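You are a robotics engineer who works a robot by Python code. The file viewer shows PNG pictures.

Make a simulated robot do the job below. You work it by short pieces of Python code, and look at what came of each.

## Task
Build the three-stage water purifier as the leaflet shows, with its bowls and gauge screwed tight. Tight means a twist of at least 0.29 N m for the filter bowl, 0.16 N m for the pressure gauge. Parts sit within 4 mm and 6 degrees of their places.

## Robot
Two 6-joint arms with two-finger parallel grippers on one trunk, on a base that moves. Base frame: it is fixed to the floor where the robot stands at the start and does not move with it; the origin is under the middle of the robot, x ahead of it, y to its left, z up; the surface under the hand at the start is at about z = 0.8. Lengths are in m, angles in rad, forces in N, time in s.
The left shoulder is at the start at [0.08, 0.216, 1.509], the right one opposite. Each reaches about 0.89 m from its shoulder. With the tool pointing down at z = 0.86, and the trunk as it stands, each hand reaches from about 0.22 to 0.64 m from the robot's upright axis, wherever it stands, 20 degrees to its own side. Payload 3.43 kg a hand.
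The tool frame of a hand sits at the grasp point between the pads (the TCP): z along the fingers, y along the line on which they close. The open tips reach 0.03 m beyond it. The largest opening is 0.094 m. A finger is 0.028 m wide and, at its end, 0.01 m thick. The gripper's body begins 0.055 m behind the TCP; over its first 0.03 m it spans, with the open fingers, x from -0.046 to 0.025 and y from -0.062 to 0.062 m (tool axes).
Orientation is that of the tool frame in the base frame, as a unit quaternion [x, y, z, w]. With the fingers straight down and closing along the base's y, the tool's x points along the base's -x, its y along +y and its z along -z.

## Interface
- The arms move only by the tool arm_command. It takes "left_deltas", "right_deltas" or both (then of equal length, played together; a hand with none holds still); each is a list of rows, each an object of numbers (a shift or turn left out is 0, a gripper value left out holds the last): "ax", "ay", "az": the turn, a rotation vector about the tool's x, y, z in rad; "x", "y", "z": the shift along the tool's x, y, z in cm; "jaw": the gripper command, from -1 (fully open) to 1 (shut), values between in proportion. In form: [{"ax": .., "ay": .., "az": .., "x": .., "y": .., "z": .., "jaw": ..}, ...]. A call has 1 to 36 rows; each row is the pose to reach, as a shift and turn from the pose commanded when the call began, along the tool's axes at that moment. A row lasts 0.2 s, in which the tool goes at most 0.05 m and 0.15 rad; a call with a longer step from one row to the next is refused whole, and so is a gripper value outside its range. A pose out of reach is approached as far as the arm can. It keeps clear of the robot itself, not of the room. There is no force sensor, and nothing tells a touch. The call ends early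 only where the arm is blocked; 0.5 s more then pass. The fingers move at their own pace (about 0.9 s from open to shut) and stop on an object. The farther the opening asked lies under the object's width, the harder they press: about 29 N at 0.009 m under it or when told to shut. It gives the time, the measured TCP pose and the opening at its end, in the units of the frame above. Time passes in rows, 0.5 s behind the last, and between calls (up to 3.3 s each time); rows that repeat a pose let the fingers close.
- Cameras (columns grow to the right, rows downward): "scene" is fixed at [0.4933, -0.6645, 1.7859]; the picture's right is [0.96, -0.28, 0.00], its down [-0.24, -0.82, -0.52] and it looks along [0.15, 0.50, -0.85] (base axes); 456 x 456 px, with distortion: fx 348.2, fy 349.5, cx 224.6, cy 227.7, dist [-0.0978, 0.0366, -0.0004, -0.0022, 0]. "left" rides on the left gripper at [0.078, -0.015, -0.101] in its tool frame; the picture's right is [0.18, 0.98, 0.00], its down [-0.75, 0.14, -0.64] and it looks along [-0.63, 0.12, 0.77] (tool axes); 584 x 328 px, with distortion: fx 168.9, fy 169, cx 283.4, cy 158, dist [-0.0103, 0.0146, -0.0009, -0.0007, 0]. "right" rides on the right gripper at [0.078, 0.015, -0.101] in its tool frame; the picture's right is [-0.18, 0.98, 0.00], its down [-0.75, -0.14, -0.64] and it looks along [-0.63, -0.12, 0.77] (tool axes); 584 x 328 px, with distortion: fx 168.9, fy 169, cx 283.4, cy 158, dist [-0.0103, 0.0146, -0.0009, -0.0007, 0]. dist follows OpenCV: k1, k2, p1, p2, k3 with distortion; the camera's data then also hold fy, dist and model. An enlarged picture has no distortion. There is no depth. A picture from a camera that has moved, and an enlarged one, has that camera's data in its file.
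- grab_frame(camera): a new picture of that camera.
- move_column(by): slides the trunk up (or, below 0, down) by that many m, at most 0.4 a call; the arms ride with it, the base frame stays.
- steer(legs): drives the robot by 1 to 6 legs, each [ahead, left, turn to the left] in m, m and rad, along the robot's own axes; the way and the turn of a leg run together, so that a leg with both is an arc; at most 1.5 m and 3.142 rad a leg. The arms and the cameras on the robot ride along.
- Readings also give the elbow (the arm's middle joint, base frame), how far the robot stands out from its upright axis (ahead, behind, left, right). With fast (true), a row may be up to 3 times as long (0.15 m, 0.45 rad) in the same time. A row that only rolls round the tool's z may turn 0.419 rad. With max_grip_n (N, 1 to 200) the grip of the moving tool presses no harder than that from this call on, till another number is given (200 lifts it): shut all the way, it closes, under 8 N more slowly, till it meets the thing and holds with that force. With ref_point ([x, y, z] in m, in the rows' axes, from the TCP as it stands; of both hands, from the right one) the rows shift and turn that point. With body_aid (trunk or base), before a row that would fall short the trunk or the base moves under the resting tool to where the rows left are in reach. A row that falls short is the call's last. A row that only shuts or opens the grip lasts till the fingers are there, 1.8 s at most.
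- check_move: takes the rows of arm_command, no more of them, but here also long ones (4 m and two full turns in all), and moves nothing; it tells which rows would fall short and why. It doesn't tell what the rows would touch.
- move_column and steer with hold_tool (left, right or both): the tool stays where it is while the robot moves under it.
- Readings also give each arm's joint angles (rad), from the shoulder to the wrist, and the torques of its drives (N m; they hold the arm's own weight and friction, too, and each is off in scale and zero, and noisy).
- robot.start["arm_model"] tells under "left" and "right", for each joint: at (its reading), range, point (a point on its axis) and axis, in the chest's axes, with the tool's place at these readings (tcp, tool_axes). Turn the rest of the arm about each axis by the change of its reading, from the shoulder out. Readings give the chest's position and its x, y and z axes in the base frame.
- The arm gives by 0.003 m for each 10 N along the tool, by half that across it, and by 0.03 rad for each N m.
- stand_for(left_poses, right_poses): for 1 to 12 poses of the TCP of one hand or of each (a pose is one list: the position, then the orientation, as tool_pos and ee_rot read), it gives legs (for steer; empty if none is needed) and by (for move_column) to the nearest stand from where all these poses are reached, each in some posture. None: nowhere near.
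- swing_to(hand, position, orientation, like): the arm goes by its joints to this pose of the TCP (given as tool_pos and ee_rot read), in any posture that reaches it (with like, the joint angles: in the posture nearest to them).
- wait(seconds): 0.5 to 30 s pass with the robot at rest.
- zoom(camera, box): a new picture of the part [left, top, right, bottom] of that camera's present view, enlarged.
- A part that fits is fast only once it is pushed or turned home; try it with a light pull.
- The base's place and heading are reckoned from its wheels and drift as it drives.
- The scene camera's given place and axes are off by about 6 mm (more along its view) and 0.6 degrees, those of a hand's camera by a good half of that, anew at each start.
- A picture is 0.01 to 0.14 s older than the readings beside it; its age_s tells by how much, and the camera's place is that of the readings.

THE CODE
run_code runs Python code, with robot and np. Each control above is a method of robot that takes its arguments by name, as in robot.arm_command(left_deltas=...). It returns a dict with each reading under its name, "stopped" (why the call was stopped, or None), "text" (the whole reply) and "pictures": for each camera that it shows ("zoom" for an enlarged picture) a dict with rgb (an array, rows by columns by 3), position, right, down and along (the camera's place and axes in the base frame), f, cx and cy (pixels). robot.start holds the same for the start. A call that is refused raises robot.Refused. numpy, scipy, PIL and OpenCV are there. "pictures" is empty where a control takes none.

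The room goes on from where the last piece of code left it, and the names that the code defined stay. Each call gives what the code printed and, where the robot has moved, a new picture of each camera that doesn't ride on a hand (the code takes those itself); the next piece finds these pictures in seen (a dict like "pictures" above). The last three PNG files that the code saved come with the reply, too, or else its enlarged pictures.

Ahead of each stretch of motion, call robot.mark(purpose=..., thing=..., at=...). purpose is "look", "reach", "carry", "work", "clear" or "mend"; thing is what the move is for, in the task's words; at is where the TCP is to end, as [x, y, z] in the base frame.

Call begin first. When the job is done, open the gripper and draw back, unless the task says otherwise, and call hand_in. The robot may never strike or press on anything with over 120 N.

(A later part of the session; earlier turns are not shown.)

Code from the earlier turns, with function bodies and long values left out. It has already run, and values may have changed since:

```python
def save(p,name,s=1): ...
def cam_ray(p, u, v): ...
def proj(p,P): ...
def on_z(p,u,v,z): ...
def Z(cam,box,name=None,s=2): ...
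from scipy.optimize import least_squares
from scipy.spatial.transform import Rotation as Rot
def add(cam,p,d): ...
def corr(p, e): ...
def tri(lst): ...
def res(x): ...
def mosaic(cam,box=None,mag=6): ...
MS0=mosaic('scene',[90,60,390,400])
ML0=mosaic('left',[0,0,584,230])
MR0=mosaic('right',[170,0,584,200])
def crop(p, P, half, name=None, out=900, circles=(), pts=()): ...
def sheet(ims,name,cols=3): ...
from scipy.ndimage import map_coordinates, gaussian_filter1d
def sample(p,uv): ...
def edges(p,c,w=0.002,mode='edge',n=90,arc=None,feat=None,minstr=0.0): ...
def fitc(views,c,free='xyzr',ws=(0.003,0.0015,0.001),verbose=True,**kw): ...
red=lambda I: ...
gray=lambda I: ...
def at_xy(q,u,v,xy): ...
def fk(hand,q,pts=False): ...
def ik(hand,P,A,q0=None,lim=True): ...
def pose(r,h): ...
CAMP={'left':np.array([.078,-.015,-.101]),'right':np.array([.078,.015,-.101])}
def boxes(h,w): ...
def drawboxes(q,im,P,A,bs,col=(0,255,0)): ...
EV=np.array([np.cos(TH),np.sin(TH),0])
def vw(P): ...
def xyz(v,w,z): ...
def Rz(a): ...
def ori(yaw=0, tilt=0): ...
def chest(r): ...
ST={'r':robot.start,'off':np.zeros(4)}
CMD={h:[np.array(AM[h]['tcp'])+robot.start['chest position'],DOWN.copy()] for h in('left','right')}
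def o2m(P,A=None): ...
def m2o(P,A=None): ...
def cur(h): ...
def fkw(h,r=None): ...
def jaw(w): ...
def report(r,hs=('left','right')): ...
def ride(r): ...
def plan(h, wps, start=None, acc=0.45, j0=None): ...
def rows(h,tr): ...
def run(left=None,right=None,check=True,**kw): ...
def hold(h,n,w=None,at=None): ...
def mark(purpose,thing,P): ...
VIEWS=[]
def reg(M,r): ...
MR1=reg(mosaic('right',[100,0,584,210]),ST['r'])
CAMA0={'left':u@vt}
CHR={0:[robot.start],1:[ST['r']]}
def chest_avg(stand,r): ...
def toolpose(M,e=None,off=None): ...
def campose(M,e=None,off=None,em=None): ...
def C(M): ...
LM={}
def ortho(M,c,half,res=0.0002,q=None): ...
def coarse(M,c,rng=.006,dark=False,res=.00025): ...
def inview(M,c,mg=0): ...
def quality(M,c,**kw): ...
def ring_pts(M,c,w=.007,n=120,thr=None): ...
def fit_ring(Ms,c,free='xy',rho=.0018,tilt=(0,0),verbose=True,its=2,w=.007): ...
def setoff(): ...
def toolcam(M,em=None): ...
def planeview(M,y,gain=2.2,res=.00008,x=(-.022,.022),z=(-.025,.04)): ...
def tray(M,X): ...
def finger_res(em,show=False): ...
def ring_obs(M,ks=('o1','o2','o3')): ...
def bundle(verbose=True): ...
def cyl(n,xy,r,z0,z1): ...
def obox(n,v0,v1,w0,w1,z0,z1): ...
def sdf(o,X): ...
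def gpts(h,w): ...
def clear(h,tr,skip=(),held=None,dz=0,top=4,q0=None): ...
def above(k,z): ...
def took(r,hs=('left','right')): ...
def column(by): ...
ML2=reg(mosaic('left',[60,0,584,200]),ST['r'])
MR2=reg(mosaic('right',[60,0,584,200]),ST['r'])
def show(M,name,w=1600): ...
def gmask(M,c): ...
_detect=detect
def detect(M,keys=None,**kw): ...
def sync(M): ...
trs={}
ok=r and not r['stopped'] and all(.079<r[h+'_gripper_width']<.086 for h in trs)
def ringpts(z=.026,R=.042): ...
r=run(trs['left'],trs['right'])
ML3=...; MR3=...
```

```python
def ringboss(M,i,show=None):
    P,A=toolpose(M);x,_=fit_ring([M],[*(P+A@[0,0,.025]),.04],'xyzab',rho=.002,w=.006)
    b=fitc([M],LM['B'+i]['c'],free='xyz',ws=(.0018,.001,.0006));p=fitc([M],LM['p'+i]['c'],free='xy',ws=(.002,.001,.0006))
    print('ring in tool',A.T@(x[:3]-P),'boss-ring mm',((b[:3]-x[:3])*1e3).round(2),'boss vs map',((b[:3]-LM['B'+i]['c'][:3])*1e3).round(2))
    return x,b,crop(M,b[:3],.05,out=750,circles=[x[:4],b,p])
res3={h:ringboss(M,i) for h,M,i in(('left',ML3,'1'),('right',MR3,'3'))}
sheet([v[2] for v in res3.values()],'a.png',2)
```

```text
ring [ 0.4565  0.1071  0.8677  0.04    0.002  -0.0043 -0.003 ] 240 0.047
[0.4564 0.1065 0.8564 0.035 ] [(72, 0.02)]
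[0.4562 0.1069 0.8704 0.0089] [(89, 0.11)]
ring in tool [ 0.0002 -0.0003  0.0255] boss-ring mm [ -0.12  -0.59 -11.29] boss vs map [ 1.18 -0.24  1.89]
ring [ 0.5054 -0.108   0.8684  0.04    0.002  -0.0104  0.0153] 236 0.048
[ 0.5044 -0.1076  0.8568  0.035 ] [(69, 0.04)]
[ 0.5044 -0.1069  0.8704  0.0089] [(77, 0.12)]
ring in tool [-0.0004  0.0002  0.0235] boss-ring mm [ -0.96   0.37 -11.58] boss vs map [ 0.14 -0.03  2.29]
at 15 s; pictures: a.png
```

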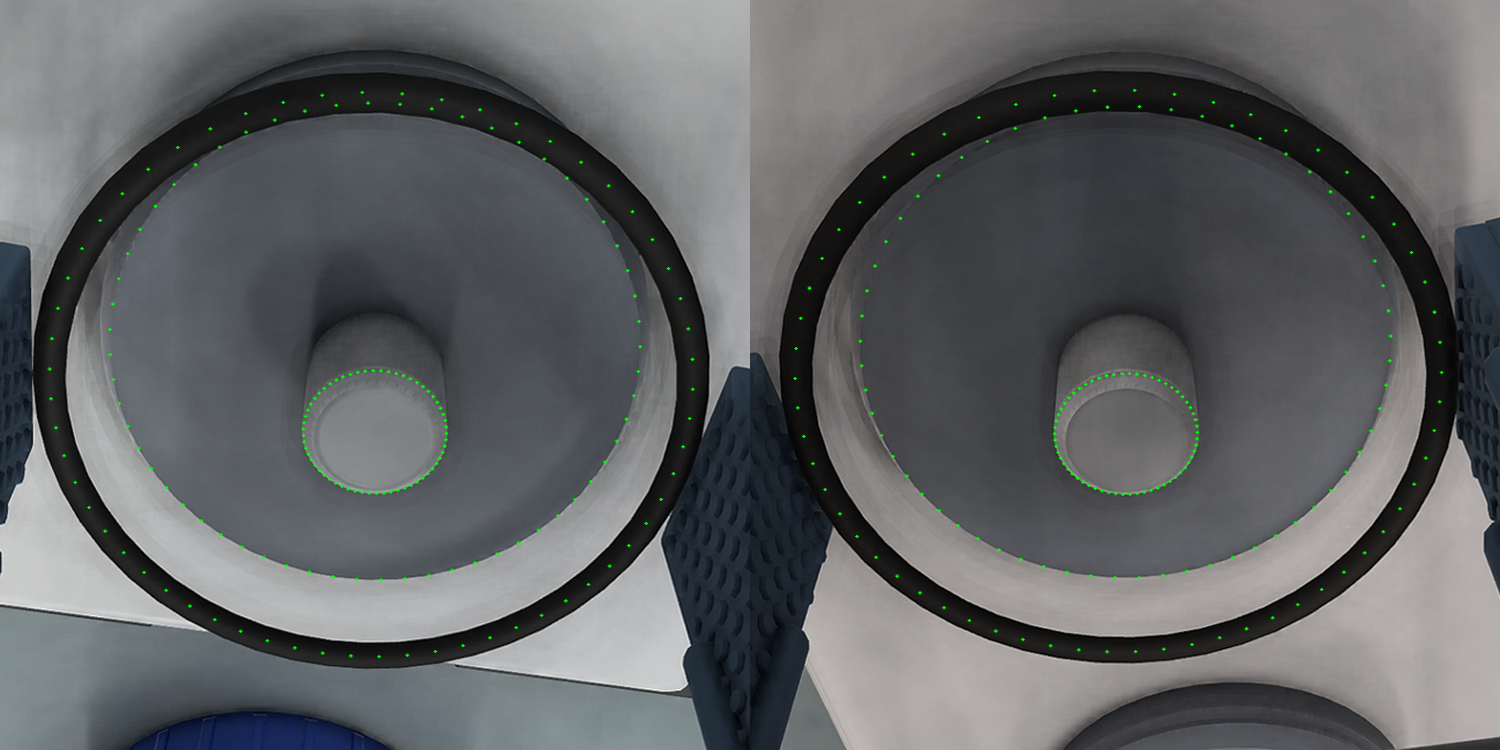

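```python
def show_cur(h): P,A=cur(h);print(h,vw(P))
for h in trs:
    x,b,_=res3[h];P,A=cur(h);M={'left':ML3,'right':MR3}[h];Pt,At=toolpose(M)
    tips=(Pt[2]-.03)-(b[2]-.014);Tg=P+np.r_[b[:2]-x[:2],-(tips-.0009)];print(h,tips)
    t=plan(h,[dict(P=above(Tg,P[2]-.004),v=.03,b=.002),dict(P=Tg,v=.03)]);trs[h]=t+hold(h,1,at=t[-1])+hold(h,1,w=.094,at=t[-1])
def follow(h,t,wps,**k): return plan(h,wps,start=t[-1][:2],j0=t[-1][2],**k)
tl=follow('left',trs['left'],[dict(P=above('p1',.912),v=.1,b=.012),dict(P=xyz(.52,0,.92),A=ori(85,3)),dict(P=xyz(.63,.02,.97),A=ori(50,14),b=.06),dict(P=xyz(.66,.17,1.01),A=ori(25,20),b=.08),dict(P=xyz(.60,.32,1.0),A=ori(10,20))])
tr_=follow('right',trs['right'],[dict(P=above('p3',.912),v=.1,b=.012),dict(P=above(LM['o2']['c'][:3]-.05*EV,.912),A=ori(78)),dict(P=above('o2',.892),A=ori(76),v=.1)])
clear('left',tl[1:]);clear('right',tr_[1:]);clear('right',[(above('o2',.85),ori(76),-1)])
print(robot.check_move(left_deltas=rows('left',trs['left']+tl))['text'],robot.check_move(right_deltas=rows('right',trs['right']+tr_+[(above('o2',.85),ori(76),-1)]))['text'])
mark('carry','O-ring',trs['left'][-1][0]);r=run(trs['left'],trs['right'])
o_=[]
for h,i in(('left','1'),('right','3')):
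    M=reg(mosaic(h,[190,50,380,190]),ST['r']);x,_=fit_ring([M],[*LM['B'+i]['c'][:2],.845,.04],'xyz',rho=.002,w=.005);o_.append(crop(M,x[:3],.06,out=700));fitc([M],LM['B'+i]['c'],free='xyz',ws=(.0018,.001,.0006))
sheet(o_,'a.png',2)
```

```text
left 0.02079559863873237
right 0.019102402403019858
left 18 rows; ik err 0.0000 q4min 1.68 q6max 1.97 q7 -0.26 1.9 ['peg1:17mm finger@3', 'boss1:19mm finger@0', 'manifold:30mm finger@0', 'orange:39mm finger@11']
right 11 rows; ik err 0.0000 q4min 0.75 q6max 1.96 q7 -1.26 -1.08 ['peg3:10mm finger@3', 'boss3:21mm finger@0', 'manifold:32mm finger@0', 'w4:39mm finger@10']
right 1 rows; ik err 0.0000 q4min 0.45 q6max 1.29 q7 -1.08 -1.08 ['board2:9mm finger@0', 'w4:11mm finger@0', 'w3:13mm finger@0', 'table:13mm finger@0']
every row is in reach every row is in reach
t 16.6 stopped None chest [0.0934, -0.0898, 1.3933]
left vw [0.4673 0.0012 0.8721] read-cmd [ 2.8 -0.8 -0.8] [-3.  2. -5.] fk-cmd [ 2.6 -0.7  1.2] [-3.  0. -4.] w 0.0942 
   q [-0.328, -0.038, 0.0, 1.876, 0.003, -1.838, 1.894] tq [0.41, 10.12, 0.25, 5.69, 0.04, 0.1, -0.1]
right vw [ 0.4663 -0.2176  0.8738] read-cmd [ 0.5 -1.3 -1.2] [-3.  5. -5.] fk-cmd [ 0.7 -1.6 -0.3] [-4.  7. -3.] w 0.0939 
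   q [-0.311, -0.049, 0.0, 1.888, 0.0, -1.847, -1.255] tq [-1.04, 7.36, 0.41, 8.46, 0.05, -0.04, -0.04]
ring [0.4576 0.1063 0.8457 0.04   0.002  0.     0.    ] 154 0.045
[0.457  0.1068 0.8579 0.035 ] [(78, 0.03)]
ring [ 0.5031 -0.108   0.8446  0.04    0.002   0.      0.    ] 154 0.059
[ 0.5039 -0.1077  0.8566  0.035 ] [(79, 0.03)]
at 17 s; pictures: scene, a.png
```

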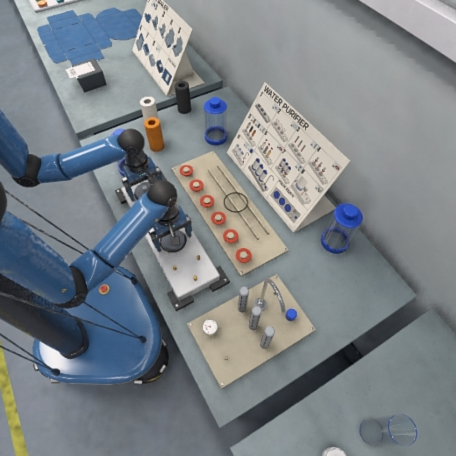

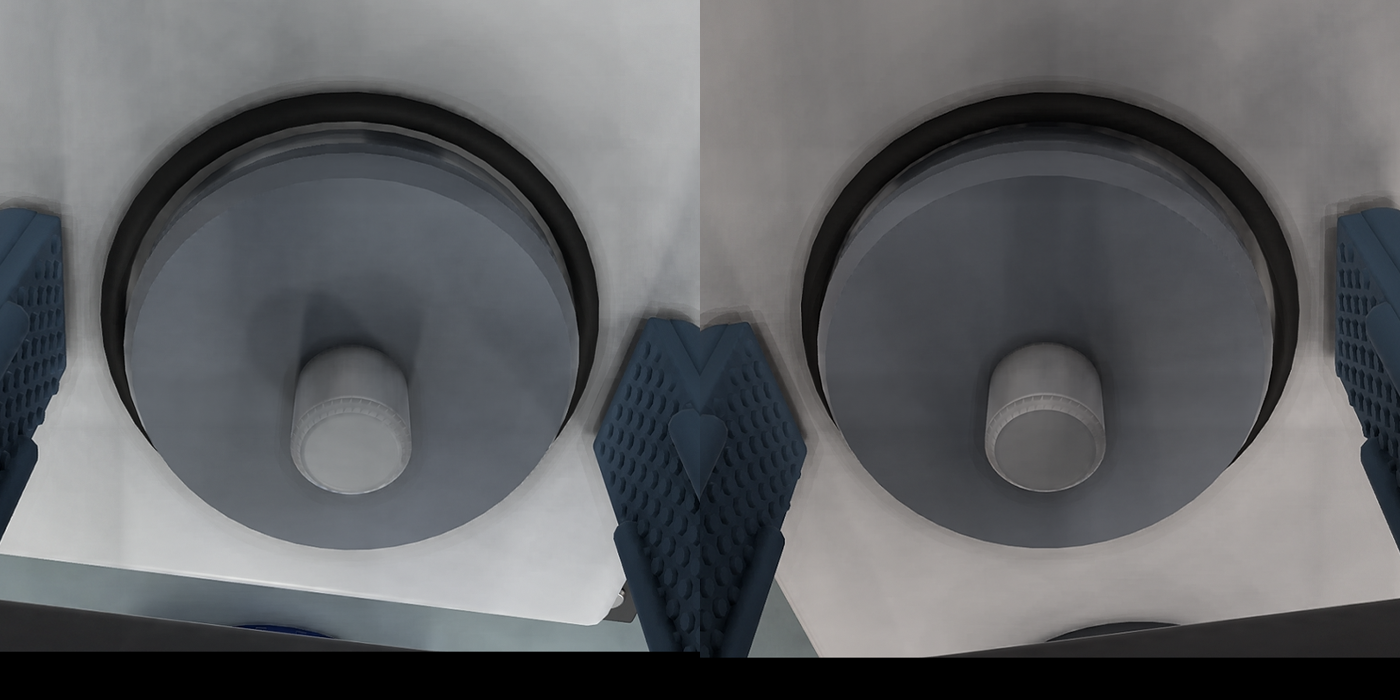

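```python
mark('reach','O-ring',tr_[-1][0]);r=run(tl,tr_)
MR4=reg(mosaic('right',[170,20,460,170]),ST['r']);show(MR4,'a.png',1200)
P,A=toolpose(MR4);x,_=fit_ring([MR4],[*LM['o2']['c'][:3],.04],'xyz',rho=.002);print('in tool',A.T@(x[:3]-P),'tool-cmd',P-cur('right')[0])
```

```text
t 20.7 stopped None chest [0.0936, -0.0894, 1.3933]
left vw [0.6  0.32 1.  ] read-cmd [ 4.7  0.3 -0. ] [-7. -3. -2.] fk-cmd [3.6 0.9 1.5] [-3. -5. -0.] w 0.0942 
   q [0.475, 0.304, 0.0, 1.819, 0.11, -1.785, -0.26] tq [0.75, 18.01, 0.11, 5.76, 0.1, 0.32, -0.07]
right vw [ 0.7201 -0.1761  0.892 ] read-cmd [ 0.6 -2.2 -0.8] [1. 1. 3.] fk-cmd [ 0.4 -1.8 -0.4] [2. 1. 5.] w 0.0939 
   q [-0.244, 0.749, 0.0, 0.759, 0.003, -1.508, -1.086] tq [-1.08, 19.52, 0.45, 8.13, 0.0, -0.03, -0.05]
ring [ 0.7422 -0.0103  0.8256  0.04    0.002   0.      0.    ] 240 0.038
in tool [-0.0009 -0.0008  0.0662] tool-cmd [ 0.0001 -0.0015 -0.0003]
at 21 s; pictures: scene, a.png
```

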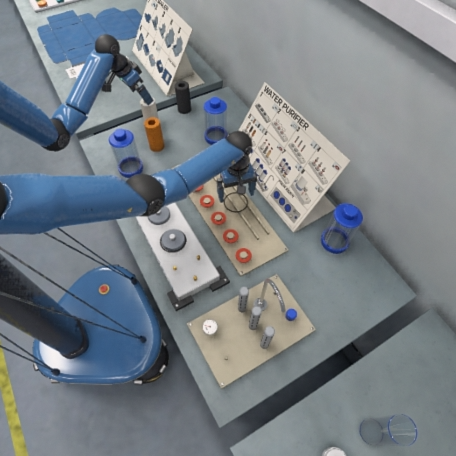

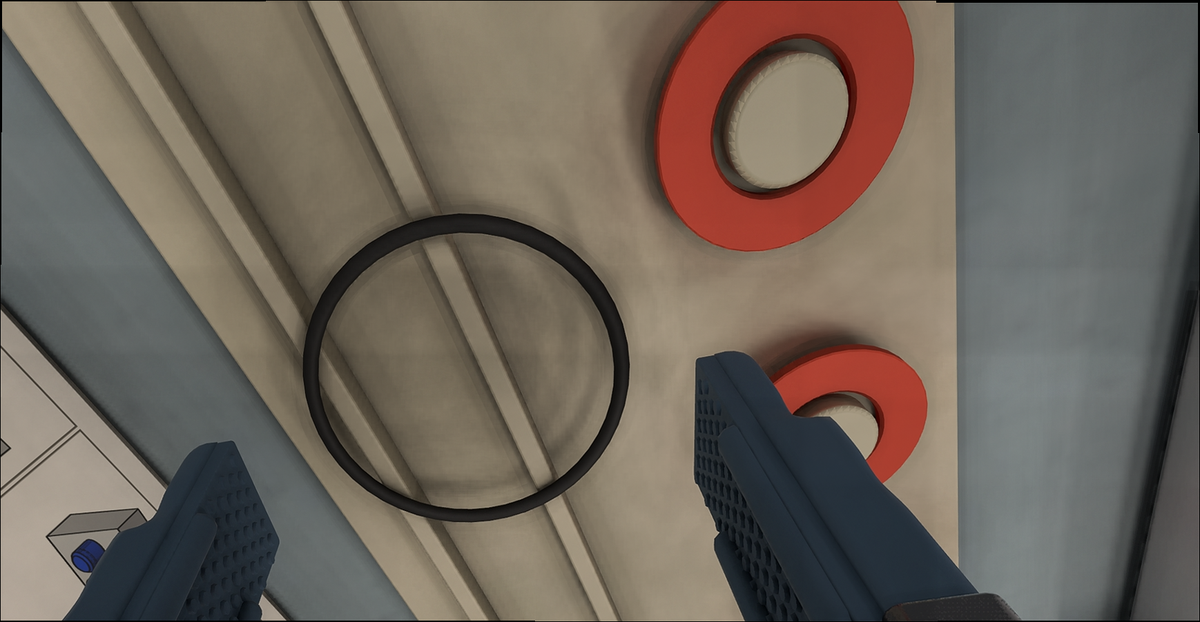

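```python
h='right';Pc,Ac_=cur(h);G_=Pc+(x[:3]+[0,0,.0255]-P)
t=plan(h,[dict(P=G_,v=.07)]);t+=hold(h,1,at=t[-1])+hold(h,1,w=0,at=t[-1])
t2=follow(h,t,[dict(P=above(G_,.90),v=.12,b=.025),dict(P=above(G_-.06*EV,.912),b=.03),dict(P=above('p2',.912),b=.012),dict(P=above('p2',.892),v=.08)])
clear(h,t2,held=ringpts(),skip=['peg2'])
mark('reach','O-ring',G_);r=run(right=t,max_grip_n=10)
if r and .079<r['right_gripper_width']<.086:
    LM['o2']['gone']=True;mark('carry','O-ring',t2[-1][0]);r=run(right=t2)
    MR5=reg(mosaic('right',[190,50,380,190]),ST['r']);rb=ringboss(MR5,'2');sheet([rb[2]],'a.png',1)
```

```text
right 13 rows; ik err 0.0000 q4min 0.53 q6max 1.93 q7 -1.08 -0.74 ['boss2:8mm finger@12', 'board2:19mm finger@0', 'w4:22mm held@0', 'manifold:22mm finger@12']
t 23.4 stopped None chest [0.0932, -0.0898, 1.3933]
right vw [ 0.7211 -0.1752  0.8513] read-cmd [ 2.1 -2.  -2. ] [ 1.  4. -4.] fk-cmd [ 1.5 -2.1 -0.5] [ 2.  3. -5.] w 0.0825 
   q [-0.244, 0.862, 0.0, 0.405, 0.003, -1.269, -1.077] tq [-1.15, 19.88, 0.33, 7.24, -0.01, 0.13, -0.04]
t 26.4 stopped None chest [0.0934, -0.0897, 1.3933]
right vw [ 0.4674 -0.1082  0.892 ] read-cmd [-1.4 -1.1 -0.7] [1. 7. 3.] fk-cmd [-0.2 -0.8  0.8] [2. 5. 3.] w 0.082 
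   q [-0.586, 0.089, 0.0, 1.792, 0.005, -1.883, -0.74] tq [-1.21, 10.07, 0.4, 8.73, 0.1, -0.07, -0.02]
ring [ 0.479  -0.0012  0.8673  0.04    0.002  -0.0015  0.0007] 240 0.05
[ 0.4802 -0.0019  0.8598  0.035 ] [(71, 0.15)]
[0.4809 0.0012 0.8704 0.0089] [(90, 0.17)]
ring in tool [0.0003 0.0002 0.0254] boss-ring mm [ 1.25 -0.69 -7.59] boss vs map [ 0.5  -1.46  5.27]
at 26 s; pictures: scene, a.png
```

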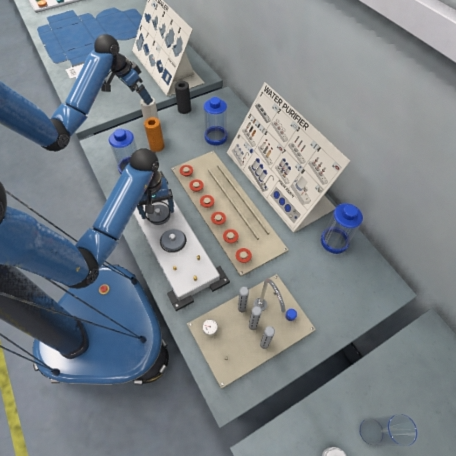

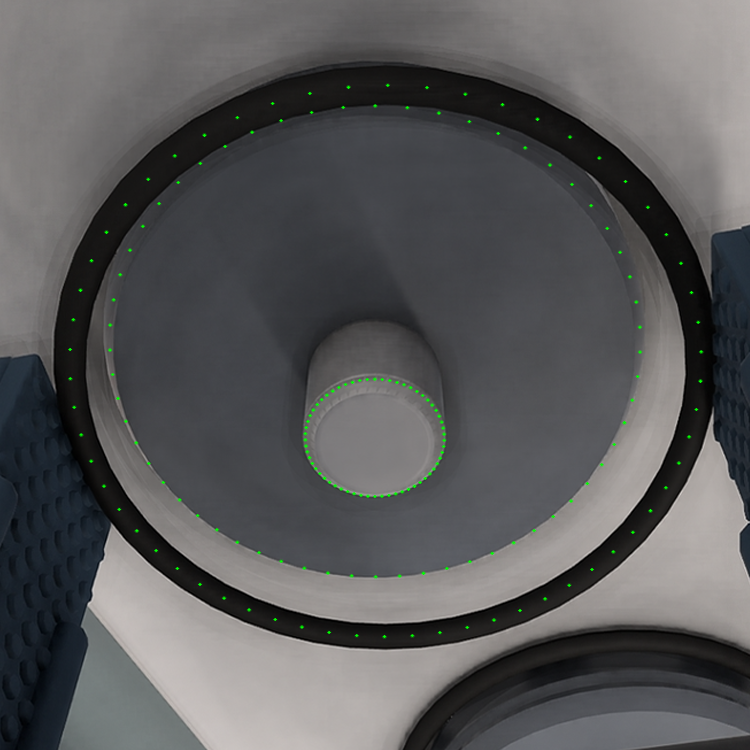

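```python
b=fitc([(MR5,dict(arc=(-15,195)))],[.4808,.0,.857,.035],free='xyz',ws=(.001,.0007,.0005))
x=rb[0];print((b[:3]-x[:3])*1e3);sheet([crop(MR5,b[:3],.05,out=900,circles=[b,[*b[:2],b[2]+.0158,.009]])],'a.png',1)
```

```text
[ 0.4807 -0.0004  0.858   0.035 ] [(79, 0.02)]
[ 1.7264  0.8749 -9.3928]
at 26 s; pictures: a.png
```

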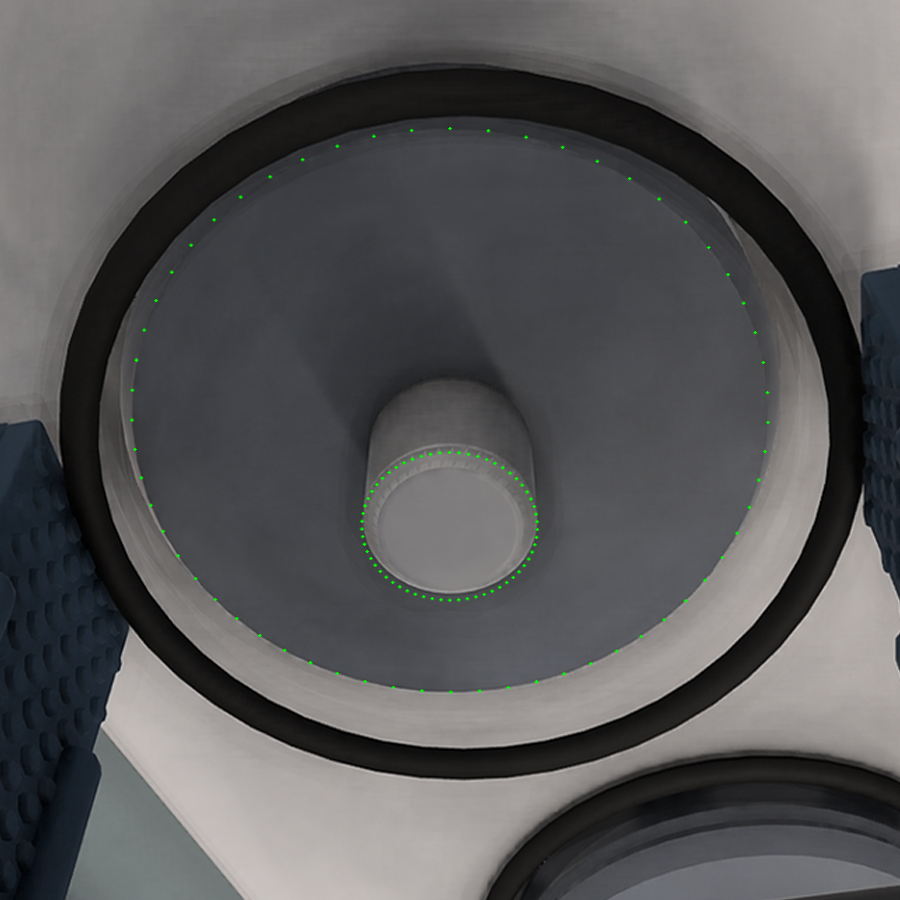

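```python
h='right';P,A=cur(h);Pt,At=toolpose(MR5);tips=(Pt[2]-.03)-(b[2]-.014);Tg=P+np.r_[b[:2]-x[:2],-(tips-.0009)];print(tips)
t=plan(h,[dict(P=above(Tg,P[2]-.003),v=.03,b=.002),dict(P=Tg,v=.03)]);t+=hold(h,1,at=t[-1])+hold(h,1,w=.094,at=t[-1])
mark('carry','O-ring',Tg);r=run(right=t)
M=reg(mosaic(h,[190,50,380,190]),ST['r']);x,_=fit_ring([M],[*LM['B2']['c'][:2],.846,.04],'xyz',rho=.002,w=.005);b=fitc([(M,dict(arc=(-15,195)))],[*b[:3],.035],free='xyz',ws=(.0018,.001,.0006))
print(ST['r']['trunk travel left (down, up)'])
if abs(b[2]-x[2]-.012)<.0015:
    mark('clear','O-ring',Tg+[0,0,.115]);column(float(ST['r']['trunk travel left (down, up)'][1]))
    MR6=reg(mosaic('right',[0,0,584,200]),ST['r']);show(MR6,'a.png');ML6=reg(mosaic('left',[60,0,584,200]),ST['r']);show(ML6,'b.png')
    MS2=reg(mosaic('scene',[100,60,330,370]),ST['r'])
```

```text
0.0187997498622533
t 28.0 stopped None chest [0.0937, -0.0898, 1.3933]
right vw [ 0.4692 -0.1078  0.8741] read-cmd [ 0.8 -3.  -0.9] [0. 3. 4.] fk-cmd [ 0.4 -2.6  0.1] [-0.  0.  3.] w 0.0943 
   q [-0.583, 0.082, 0.0, 1.742, 0.0, -1.824, -0.745] tq [-1.52, 9.36, 0.36, 8.69, -0.01, -0.06, -0.01]
ring [ 0.4805 -0.0011  0.8451  0.04    0.002   0.      0.    ] 154 0.063
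[ 0.4795 -0.0031  0.8596  0.035 ] [(88, 0.11)]
[-0.725, 0.115]
at 28 s; pictures: scene, 442_zoom.png, 443_zoom.png, 444_zoom.png
```

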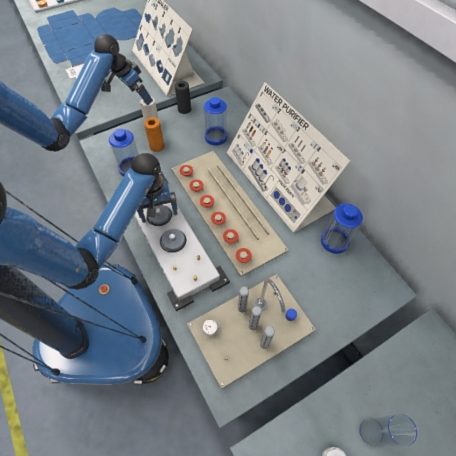

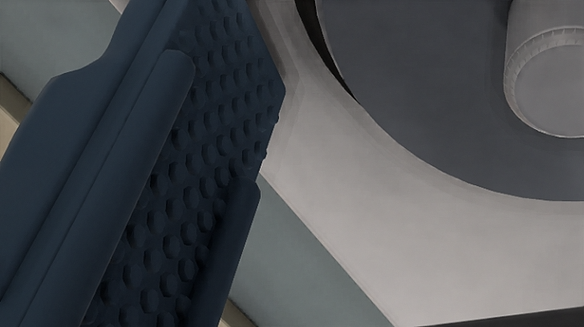

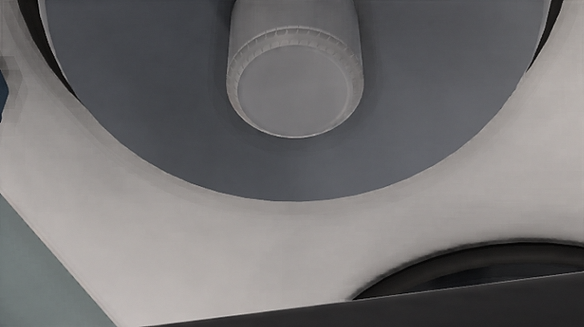

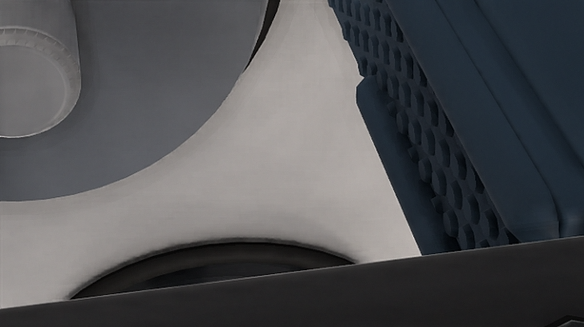

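```python
b=fitc([(M,dict(arc=(-15,195)))],[.4805,-.0006,.8575,.035],free='xyz',ws=(.0007,.0005))
sheet([crop(M,x[:3],.055,out=900,circles=[b,x[:4]])],'a.png',1)
```

```text
[ 0.4799 -0.0015  0.8581  0.035 ] [(82, 0.05)]
at 28 s; pictures: a.png
```

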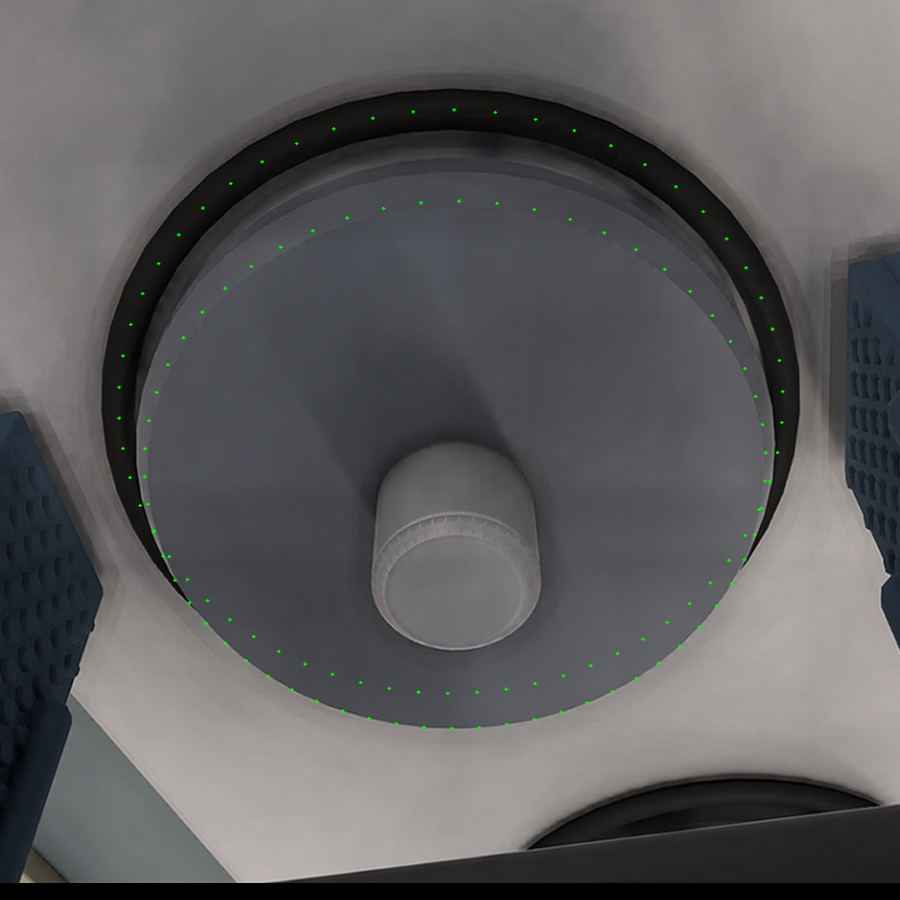

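```python
mark('clear','O-ring',Tg+[0,0,.115]);column(.115)
MR6=reg(mosaic('right',[0,0,584,200]),ST['r']);show(MR6,'a.png');ML6=reg(mosaic('left',[60,0,584,200]),ST['r']);show(ML6,'b.png')
MS2=reg(mosaic('scene',[100,40,330,370]),ST['r'])
o_=[]
for Ms,Mh in((MS0,ML0),(MS0,MR0),(MS2,ML6),(MS2,MR6)):
    P,A=toolpose(Mh);q=crop(Ms,P+A@[0,0,-.06],.13,out=700);drawboxes(q,q['im'],P,A,boxes(Mh['cam'],.096));o_.append(q)
sheet(o_,'c.png',2)
```

```text
t 30.0 stopped None chest [0.0939, -0.0909, 1.5087]
left vw [0.6   0.32  1.115] read-cmd [ 2.5  0.1 -1.2] [-4. -5.  3.] fk-cmd [ 3.3 -1.4  0.2] [-2. -3.  3.] w 0.0942 
   q [0.473, 0.3, 0.0, 1.819, 0.106, -1.782, -0.257] tq [0.38, 17.82, 0.17, 5.83, 0.13, 0.32, -0.04]
right vw [ 0.4692 -0.1078  0.9891] read-cmd [ 0.1 -3.3 -1.2] [0. 3. 4.] fk-cmd [ 0.7 -3.7 -0. ] [-0.  0.  3.] w 0.0943 
   q [-0.583, 0.082, 0.0, 1.74, 0.0, -1.822, -0.745] tq [-1.09, 9.96, 0.34, 8.78, 0.03, -0.13, -0.03]
at 30 s; pictures: scene, a.png, b.png, c.png
```

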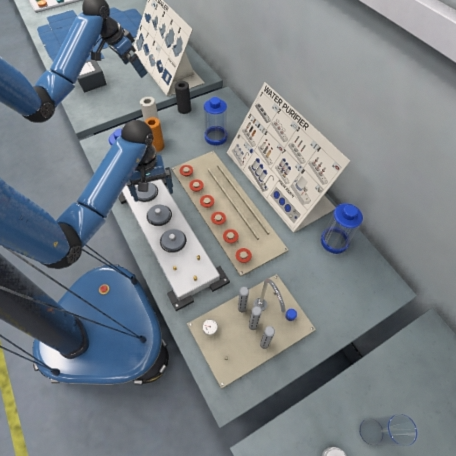

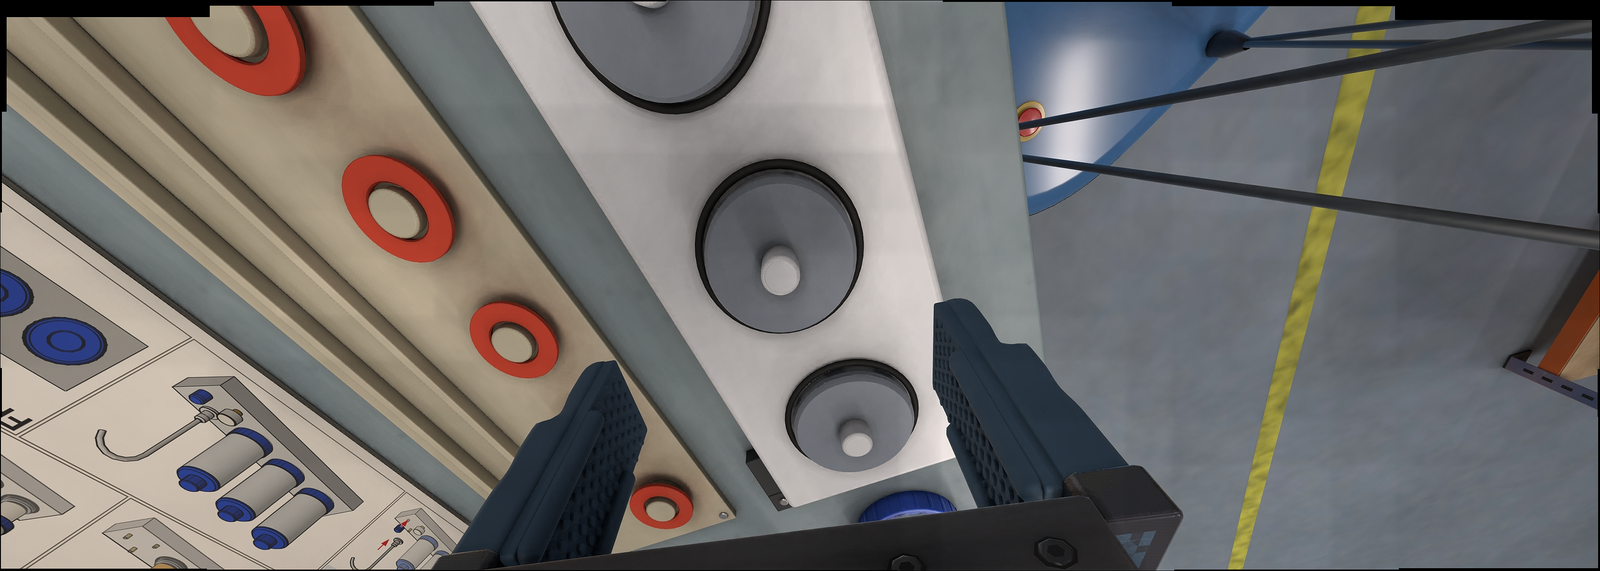

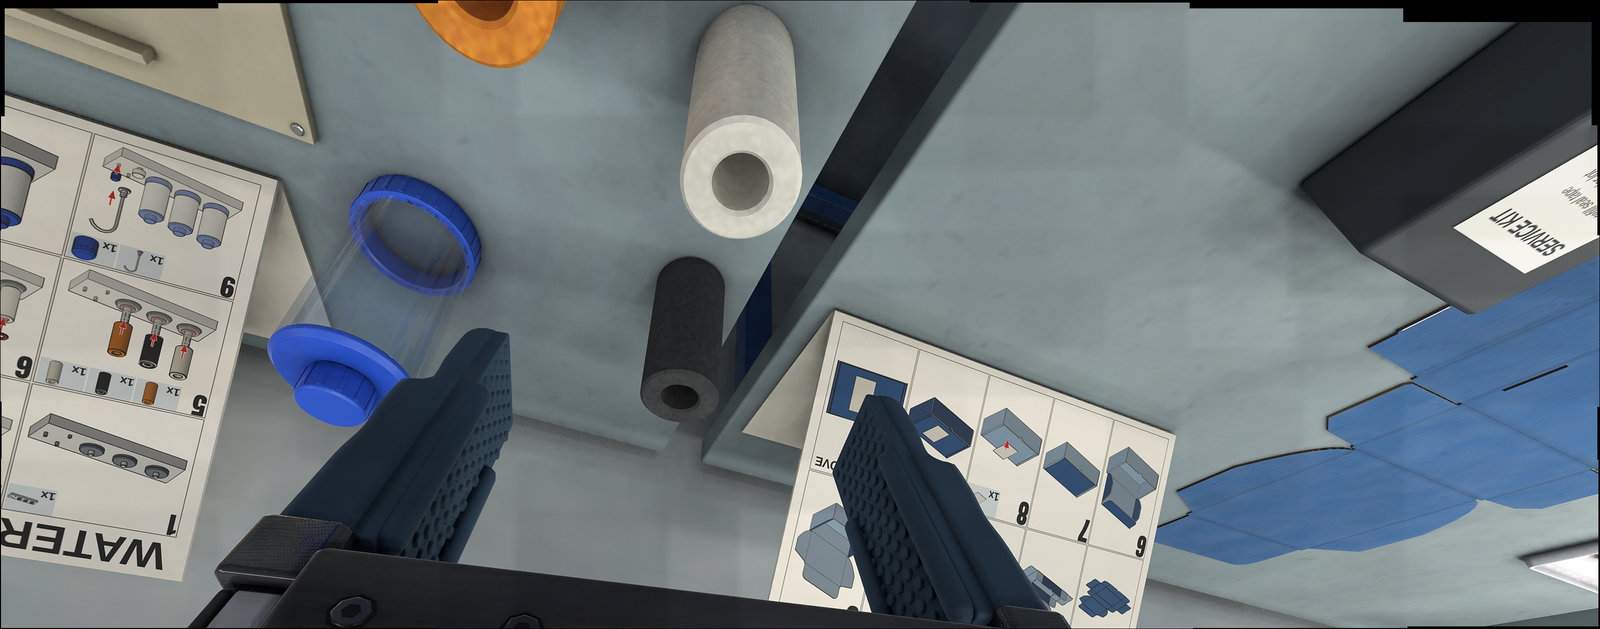

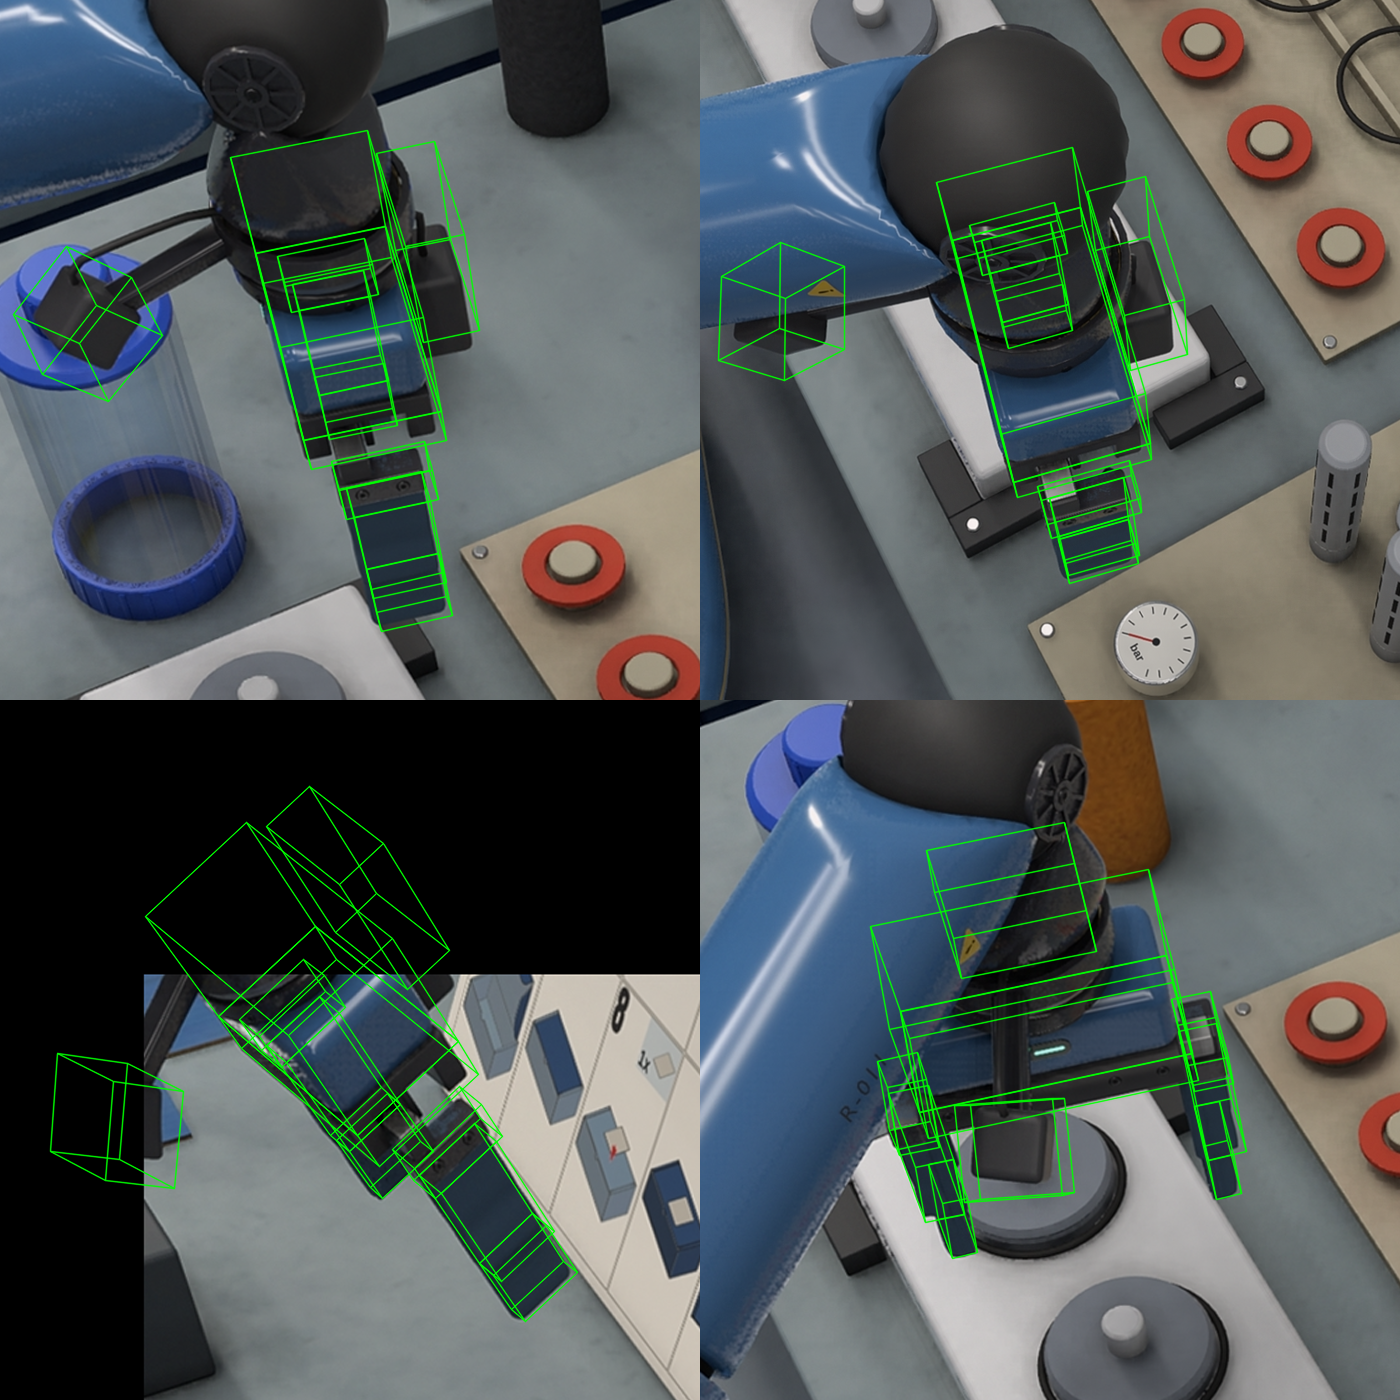

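```python
def boxes(h,w):
    b=[]
    def bx(x0,x1,y0,y1,z0,z1): b.append((np.array([(x0+x1)/2,(y0+y1)/2,(z0+z1)/2]),np.abs(np.array([x1-x0,y1-y0,z1-z0]))/2,np.eye(3)))
    for s in(1,-1):
        bx(-.014,.014,s*w/2,s*(w/2+.010),.005,.03);bx(-.014,.014,s*w/2,s*(w/2+.015),-.04,.005);bx(-.017,.017,s*w/2,s*(w/2+.015),-.055,-.04)
    bx(-.025,.025,-.049,.049,-.07,-.055);bx(-.025,.025,-.049,.049,-.10,-.07);bx(-.046,-.025,-.022,.022,-.108,-.068)
    b.append((CAMP[h]-CAMA0[h][:,2]*.011,np.array([.014,.014,.012]),CAMA0[h]))
    return b
detect(MR6,rng=.008);detect(ML6,rng=.008);detect(MS2,rng=.004)
bundle()
for k in('p1','p2','p3','t1'): print(k,vw(LM[k]['c']))
TT=15
t=plan('right',[dict(P=xyz(.50,-.3,1.0),A=ori(35,8),b=.1,w=.045),dict(P=xyz(.535,-.46,1.0),A=ori(3,TT),b=.03),dict(P=above('t1',.99),A=ori(0,TT))])
clear('right',t);clear('right',[(above('t1',z),ori(0,TT),jaw(.045)) for z in(.97,.942,1.02)])
mark('reach','centre tube',t[-1][0]);r=run(right=t)
MR7=reg(mosaic('right',[170,0,420,190]),ST['r']);show(MR7,'a.png',1200)
```

```text
right shift [1.5  0.75] ['kfl', 'w1', 'w3', 'w4', 'p1', 'p2']
left shift [0.25 0.75] ['b2fl']
scene shift [0. 0.] ['b1nl', 'b1fl', 'b1fr', 'b2nr', 'b2fl', 'kfr', 'knr', 'b2fr', 'knl', 'w1', 'w2', 'w3', 'w4', 'w5', 'w6', 'B1', 'p2', 'B2', 'p3', 'B3', 't1', 't2', 't3', 'bg', 'bc', 'bf']
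scene [ 7.5  3.5 -5.7  6.6  4.7  5.1] +- [1.6 1.5 1.4 1.1 1.3 1.4]
left [-0.4  3.  -1.5 -0.7  2.1  2.5] +- [0.4 0.3 0.6 1.2 1.5 1.1]
right [ 0.1  0.5 -2.3  1.3  1.8  4.3] +- [0.4 0.2 0.6 1.  1.3 1. ]
stand 0 [-0.3  0.4 -0.2  0.   0.6  0.1]
stand 1 [-3.1  2.2  0.1 -0.2 -0.2 -3.6]
rms [0.32, 0.41, 0.25, 0.34, 0.42, 0.39, 0.55, 0.3, 0.24, 0.19, 0.4]
[[ 0.3 -0.3  0.1  0.1 -0.2 -0.9]
 [ 0.2  0.5  0.   0.7 -0.4  0.6]
 [-0.1 -0.3 -0.9 -0.2  1.2 -0.2]
 [ 0.1 -0.2  0.1 -0.9 -0.5 -0.3]]
p1 [0.4674 0.0018 0.8705]
p2 [ 0.4673 -0.1082  0.8705]
p3 [ 0.4671 -0.2182  0.8705]
t1 [ 0.5466 -0.5031  0.9451]
right 14 rows; ik err 0.0000 q4min 1.70 q6max 1.82 q7 -0.73 -0.45 ['t1:13mm finger@12', 't2:18mm finger@13', 'tap:26mm finger@13', 'stem:27mm finger@13']
right 3 rows; ik err 0.0000 q4min 1.56 q6max 1.66 q7 -0.49 -0.46 ['t2:9mm finger@1', 't1:11mm finger@0', 'tap:21mm box@1', 'stem:27mm finger@0']
t 33.4 stopped None chest [0.0937, -0.0909, 1.5087]
right vw [ 0.5466 -0.5031  0.99  ] read-cmd [-1.2 -2.2 -0.6] [-3.  5.  2.] fk-cmd [-0.7 -2.6  0.4] [-1.  8.  2.] w 0.0492 
   q [0.49, 0.101, 0.0, 1.7, 0.119, -1.576, -0.476] tq [-1.26, 10.99, 0.38, 8.47, 0.13, 0.3, 0.02]
at 33 s; pictures: scene, a.png
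```

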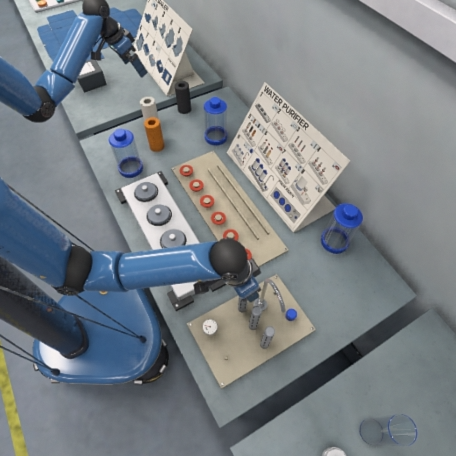

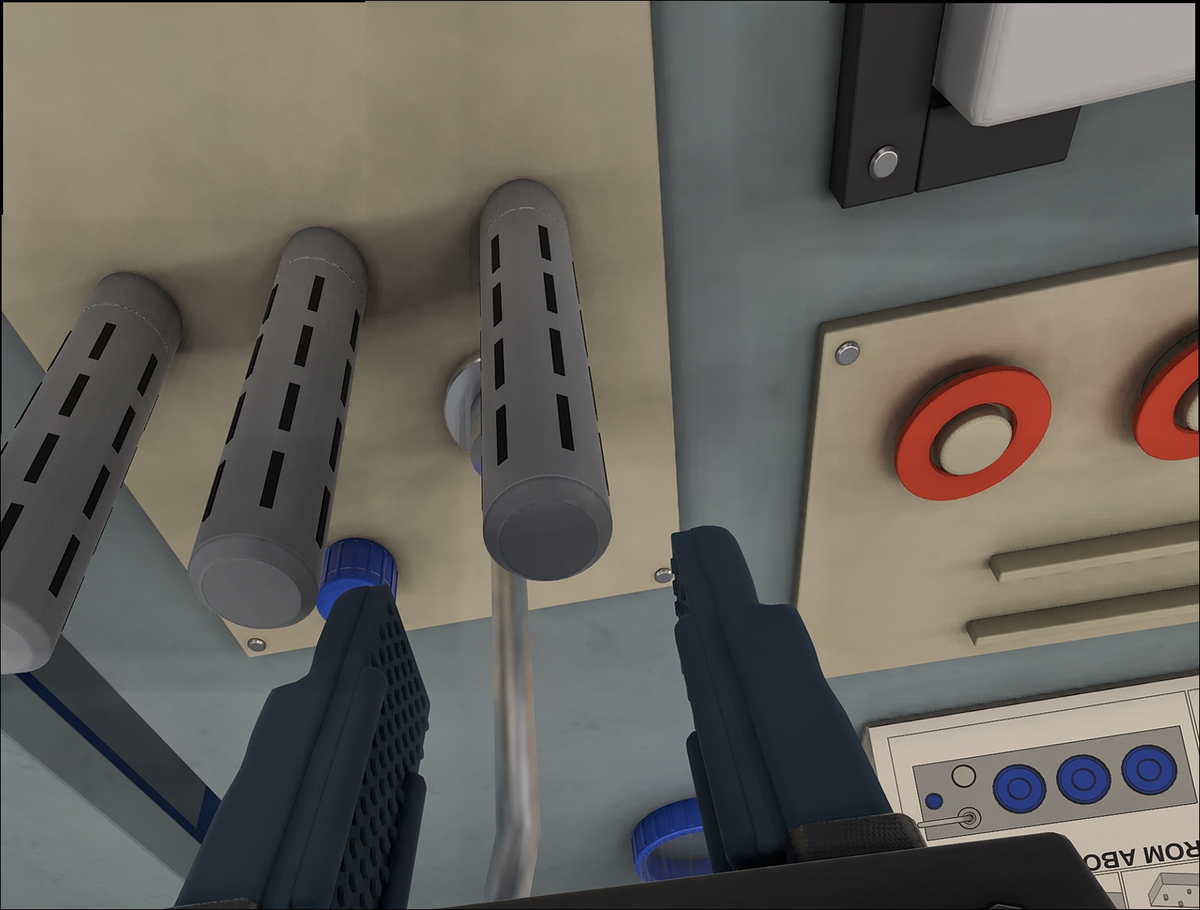

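```python
def search(M,q,X,N,w,mode='edge',feat=None):
    s=np.linspace(-w,w,41);P=X[:,None,:]+N[:,None,:]*s[None,:,None];n=len(X)
    uv=proj(q,P.reshape(-1,3)).reshape(n,41,2);I=sample(M,uv);ok=I.sum(2).min(1)>0
    if feat is not None: I=feat(I)[...,None]
    pxs=max(np.linalg.norm(uv[:,-1]-uv[:,0],axis=1).mean()/40,1e-3)
    G=gaussian_filter1d(I,max(1,.9/pxs),axis=1,order=1,mode='nearest')
    g=np.linalg.norm(G,axis=2) if mode=='edge' else (G[...,0] if mode=='up' else -G[...,0])
    k=g.argmax(1);st=g.max(1)/pxs;ok&=(k>0)&(k<40)&(st>max(.4,.2*np.median(st)))
    return uv[np.arange(n),k][ok]
def fit_rev(Ms,pose0,feats,dims=None,free='xyz',fd=(),ws=(.002,.001,.0006),verbose=True,prior=None):
    # feats: ('sil',r,h0,h1[,opts]) or ('arc',r,h,(a0,a1)[,opts]); arc angles from the direction to the camera; r,h may be names in dims
    x=np.r_[pose0,np.zeros(5-len(pose0))].astype(float);dims=dict(dims or {});idx=['xyzab'.index(k) for k in free];val=lambda v,D:D[v] if isinstance(v,str) else v
    for w in ws:
        ee=[];Rr=Rot.from_rotvec([x[3],x[4],0]).as_matrix();ax=Rr[:,2]
        for M in Ms:
            q=C(M);o=q['position'];e1=(o-x[:3])-ax*((o-x[:3])@ax);D=np.linalg.norm(e1);e1/=D;e2=np.cross(ax,e1)
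            for ft in feats:
                op=dict(ft[4]) if len(ft)>4 else {};r=val(ft[1],dims)
                if op.pop('cam',M['cam'])!=M['cam']: continue
                sides=op.pop('sides',(1,-1))
                if ft[0]=='sil':
                    if D<r*1.05: continue
                    hs=np.linspace(val(ft[2],dims),val(ft[3],dims),25);al=np.arccos(r/D)
                    N=np.vstack([np.tile(np.cos(al)*e1+s*np.sin(al)*e2,(25,1)) for s in sides]);X=x[:3]+np.outer(np.tile(hs,len(sides)),ax)+r*N
                else:
                    a=np.radians(np.linspace(*ft[3],50));N=np.outer(np.cos(a),e1)+np.outer(np.sin(a),e2);X=x[:3]+val(ft[2],dims)*ax+r*N
                uv=search(M,q,X,N,w,**op)
                if len(uv): d=cam_ray(q,uv[:,0],uv[:,1]);ee.append((ft,o,d/np.linalg.norm(d,axis=1)[:,None]))
        def f(y,split=False):
            z=x.copy();z[idx]=y[:len(idx)];D=dict(dims);D.update(zip(fd,y[len(idx):]));ax=Rot.from_rotvec([z[3],z[4],0]).as_matrix()[:,2];R_=[]
            for ft,o,d in ee:
                if ft[0]=='sil': n=np.cross(d,ax);R_.append((abs(n@(z[:3]-o))/np.linalg.norm(n,axis=1)-val(ft[1],D))*1e3)
                else:
                    c=z[:3]+ax*val(ft[2],D);P=o+d*(((c-o)@ax)/(d@ax))[:,None];R_.append((np.linalg.norm(P-c,axis=1)-val(ft[1],D))*1e3*np.sqrt(abs(d@ax)))
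            if split: return R_
            if prior is not None: R_.append(prior(z,D))
            return np.concatenate(R_)
        s=least_squares(f,np.r_[x[idx],[dims[k] for k in fd]],loss='cauchy',f_scale=.12,x_scale=1e-3);x[idx]=s.x[:len(idx)];dims.update(zip(fd,s.x[len(idx):]))
    if verbose: print('rev',x.round(5),{k:round(float(dims[k]),5) for k in fd},[(len(r),round(float(np.median(abs(r))),2)) for r in f(s.x,True)])
    return x,dims
def revcircles(x,feats,dims={}):
    val=lambda v:dims[v] if isinstance(v,str) else v;ax=Rot.from_rotvec([x[3],x[4],0]).as_matrix()[:,2]
    return [[*(x[:3]+ax*val(f[2])),val(f[1])] for f in feats if f[0]=='arc']
detect(MR7,keys=['kfr','b2nr','w6','b1fl','b1fr'],rng=.006);bundle()
TUBE=[('sil','r',.01,.125),('arc','r',0,(-75,75)),('arc','r','hc',(-70,70)),('arc','rt','L',(-180,180))]
TD=dict(r=.0124,hc=.132,rt=.0098,L=.137)
for k in('t1','t2'):
    x,d=fit_rev([MR7,MS2,MR1],[*LM[k]['c'][:2],.8105],TUBE,TD,'xyz',('r','hc','rt','L'))
sheet([crop(MR7,x[:3]+[0,0,.12],.03,out=700,circles=revcircles(x,TUBE,d)),crop(MR7,x[:3],.04,out=700,circles=revcircles(x,TUBE,d))],'a.png',2)
```

```text
right shift [-3.25  1.25] ['kfr', 'b2nr', 'w6', 'b1fr']
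scene [ 7.8  3.8 -4.7  6.5  4.8  5.7] +- [1.6 1.5 1.3 1.1 1.3 1.4]
left [-1.   3.1 -0.5 -0.7  2.6  3.2] +- [0.4 0.2 0.6 1.2 1.5 1.1]
right [-0.5  0.5 -1.2  1.5  1.6  5.6] +- [0.4 0.2 0.6 1.  1.2 1. ]
stand 0 [-0.4  0.4 -0.   0.   0.5  0.1]
stand 1 [-2.6  1.5  0.1 -0.3 -0.4 -3.3]
rms [0.33, 0.39, 0.25, 0.37, 0.44, 0.39, 0.6, 0.28, 0.23, 0.14, 0.4, 0.65]
[[-0.   0.4  0.1  0.7 -0.2  0.7]
 [-0.2 -0.2 -0.8 -0.3  1.5  0. ]
 [-0.  -0.2  0.1 -0.8 -0.1 -0.5]
 [ 1.3 -0.8  0.1  0.1 -1.4 -2.5]]
rev [ 0.646  -0.3673  0.8094  0.      0.    ] {'r': 0.01243, 'hc': 0.13511, 'rt': 0.0098, 'L': 0.13789} [(47, 0.16), (50, 0.05), (50, 0.24), (48, 0.13), (47, 0.36), (42, 0.08), (50, 0.05), (50, 0.18), (50, 0.05), (50, 0.09), (50, 0.41), (50, 0.1)]
rev [ 0.6593 -0.4258  0.8094  0.      0.    ] {'r': 0.01243, 'hc': 0.13462, 'rt': 0.0097, 'L': 0.13777} [(49, 0.17), (50, 0.09), (50, 0.23), (48, 0.22), (48, 0.11), (44, 0.06), (50, 0.11), (50, 0.12), (44, 0.16), (50, 0.1), (50, 0.21), (50, 0.14)]
at 33 s; pictures: a.png
```

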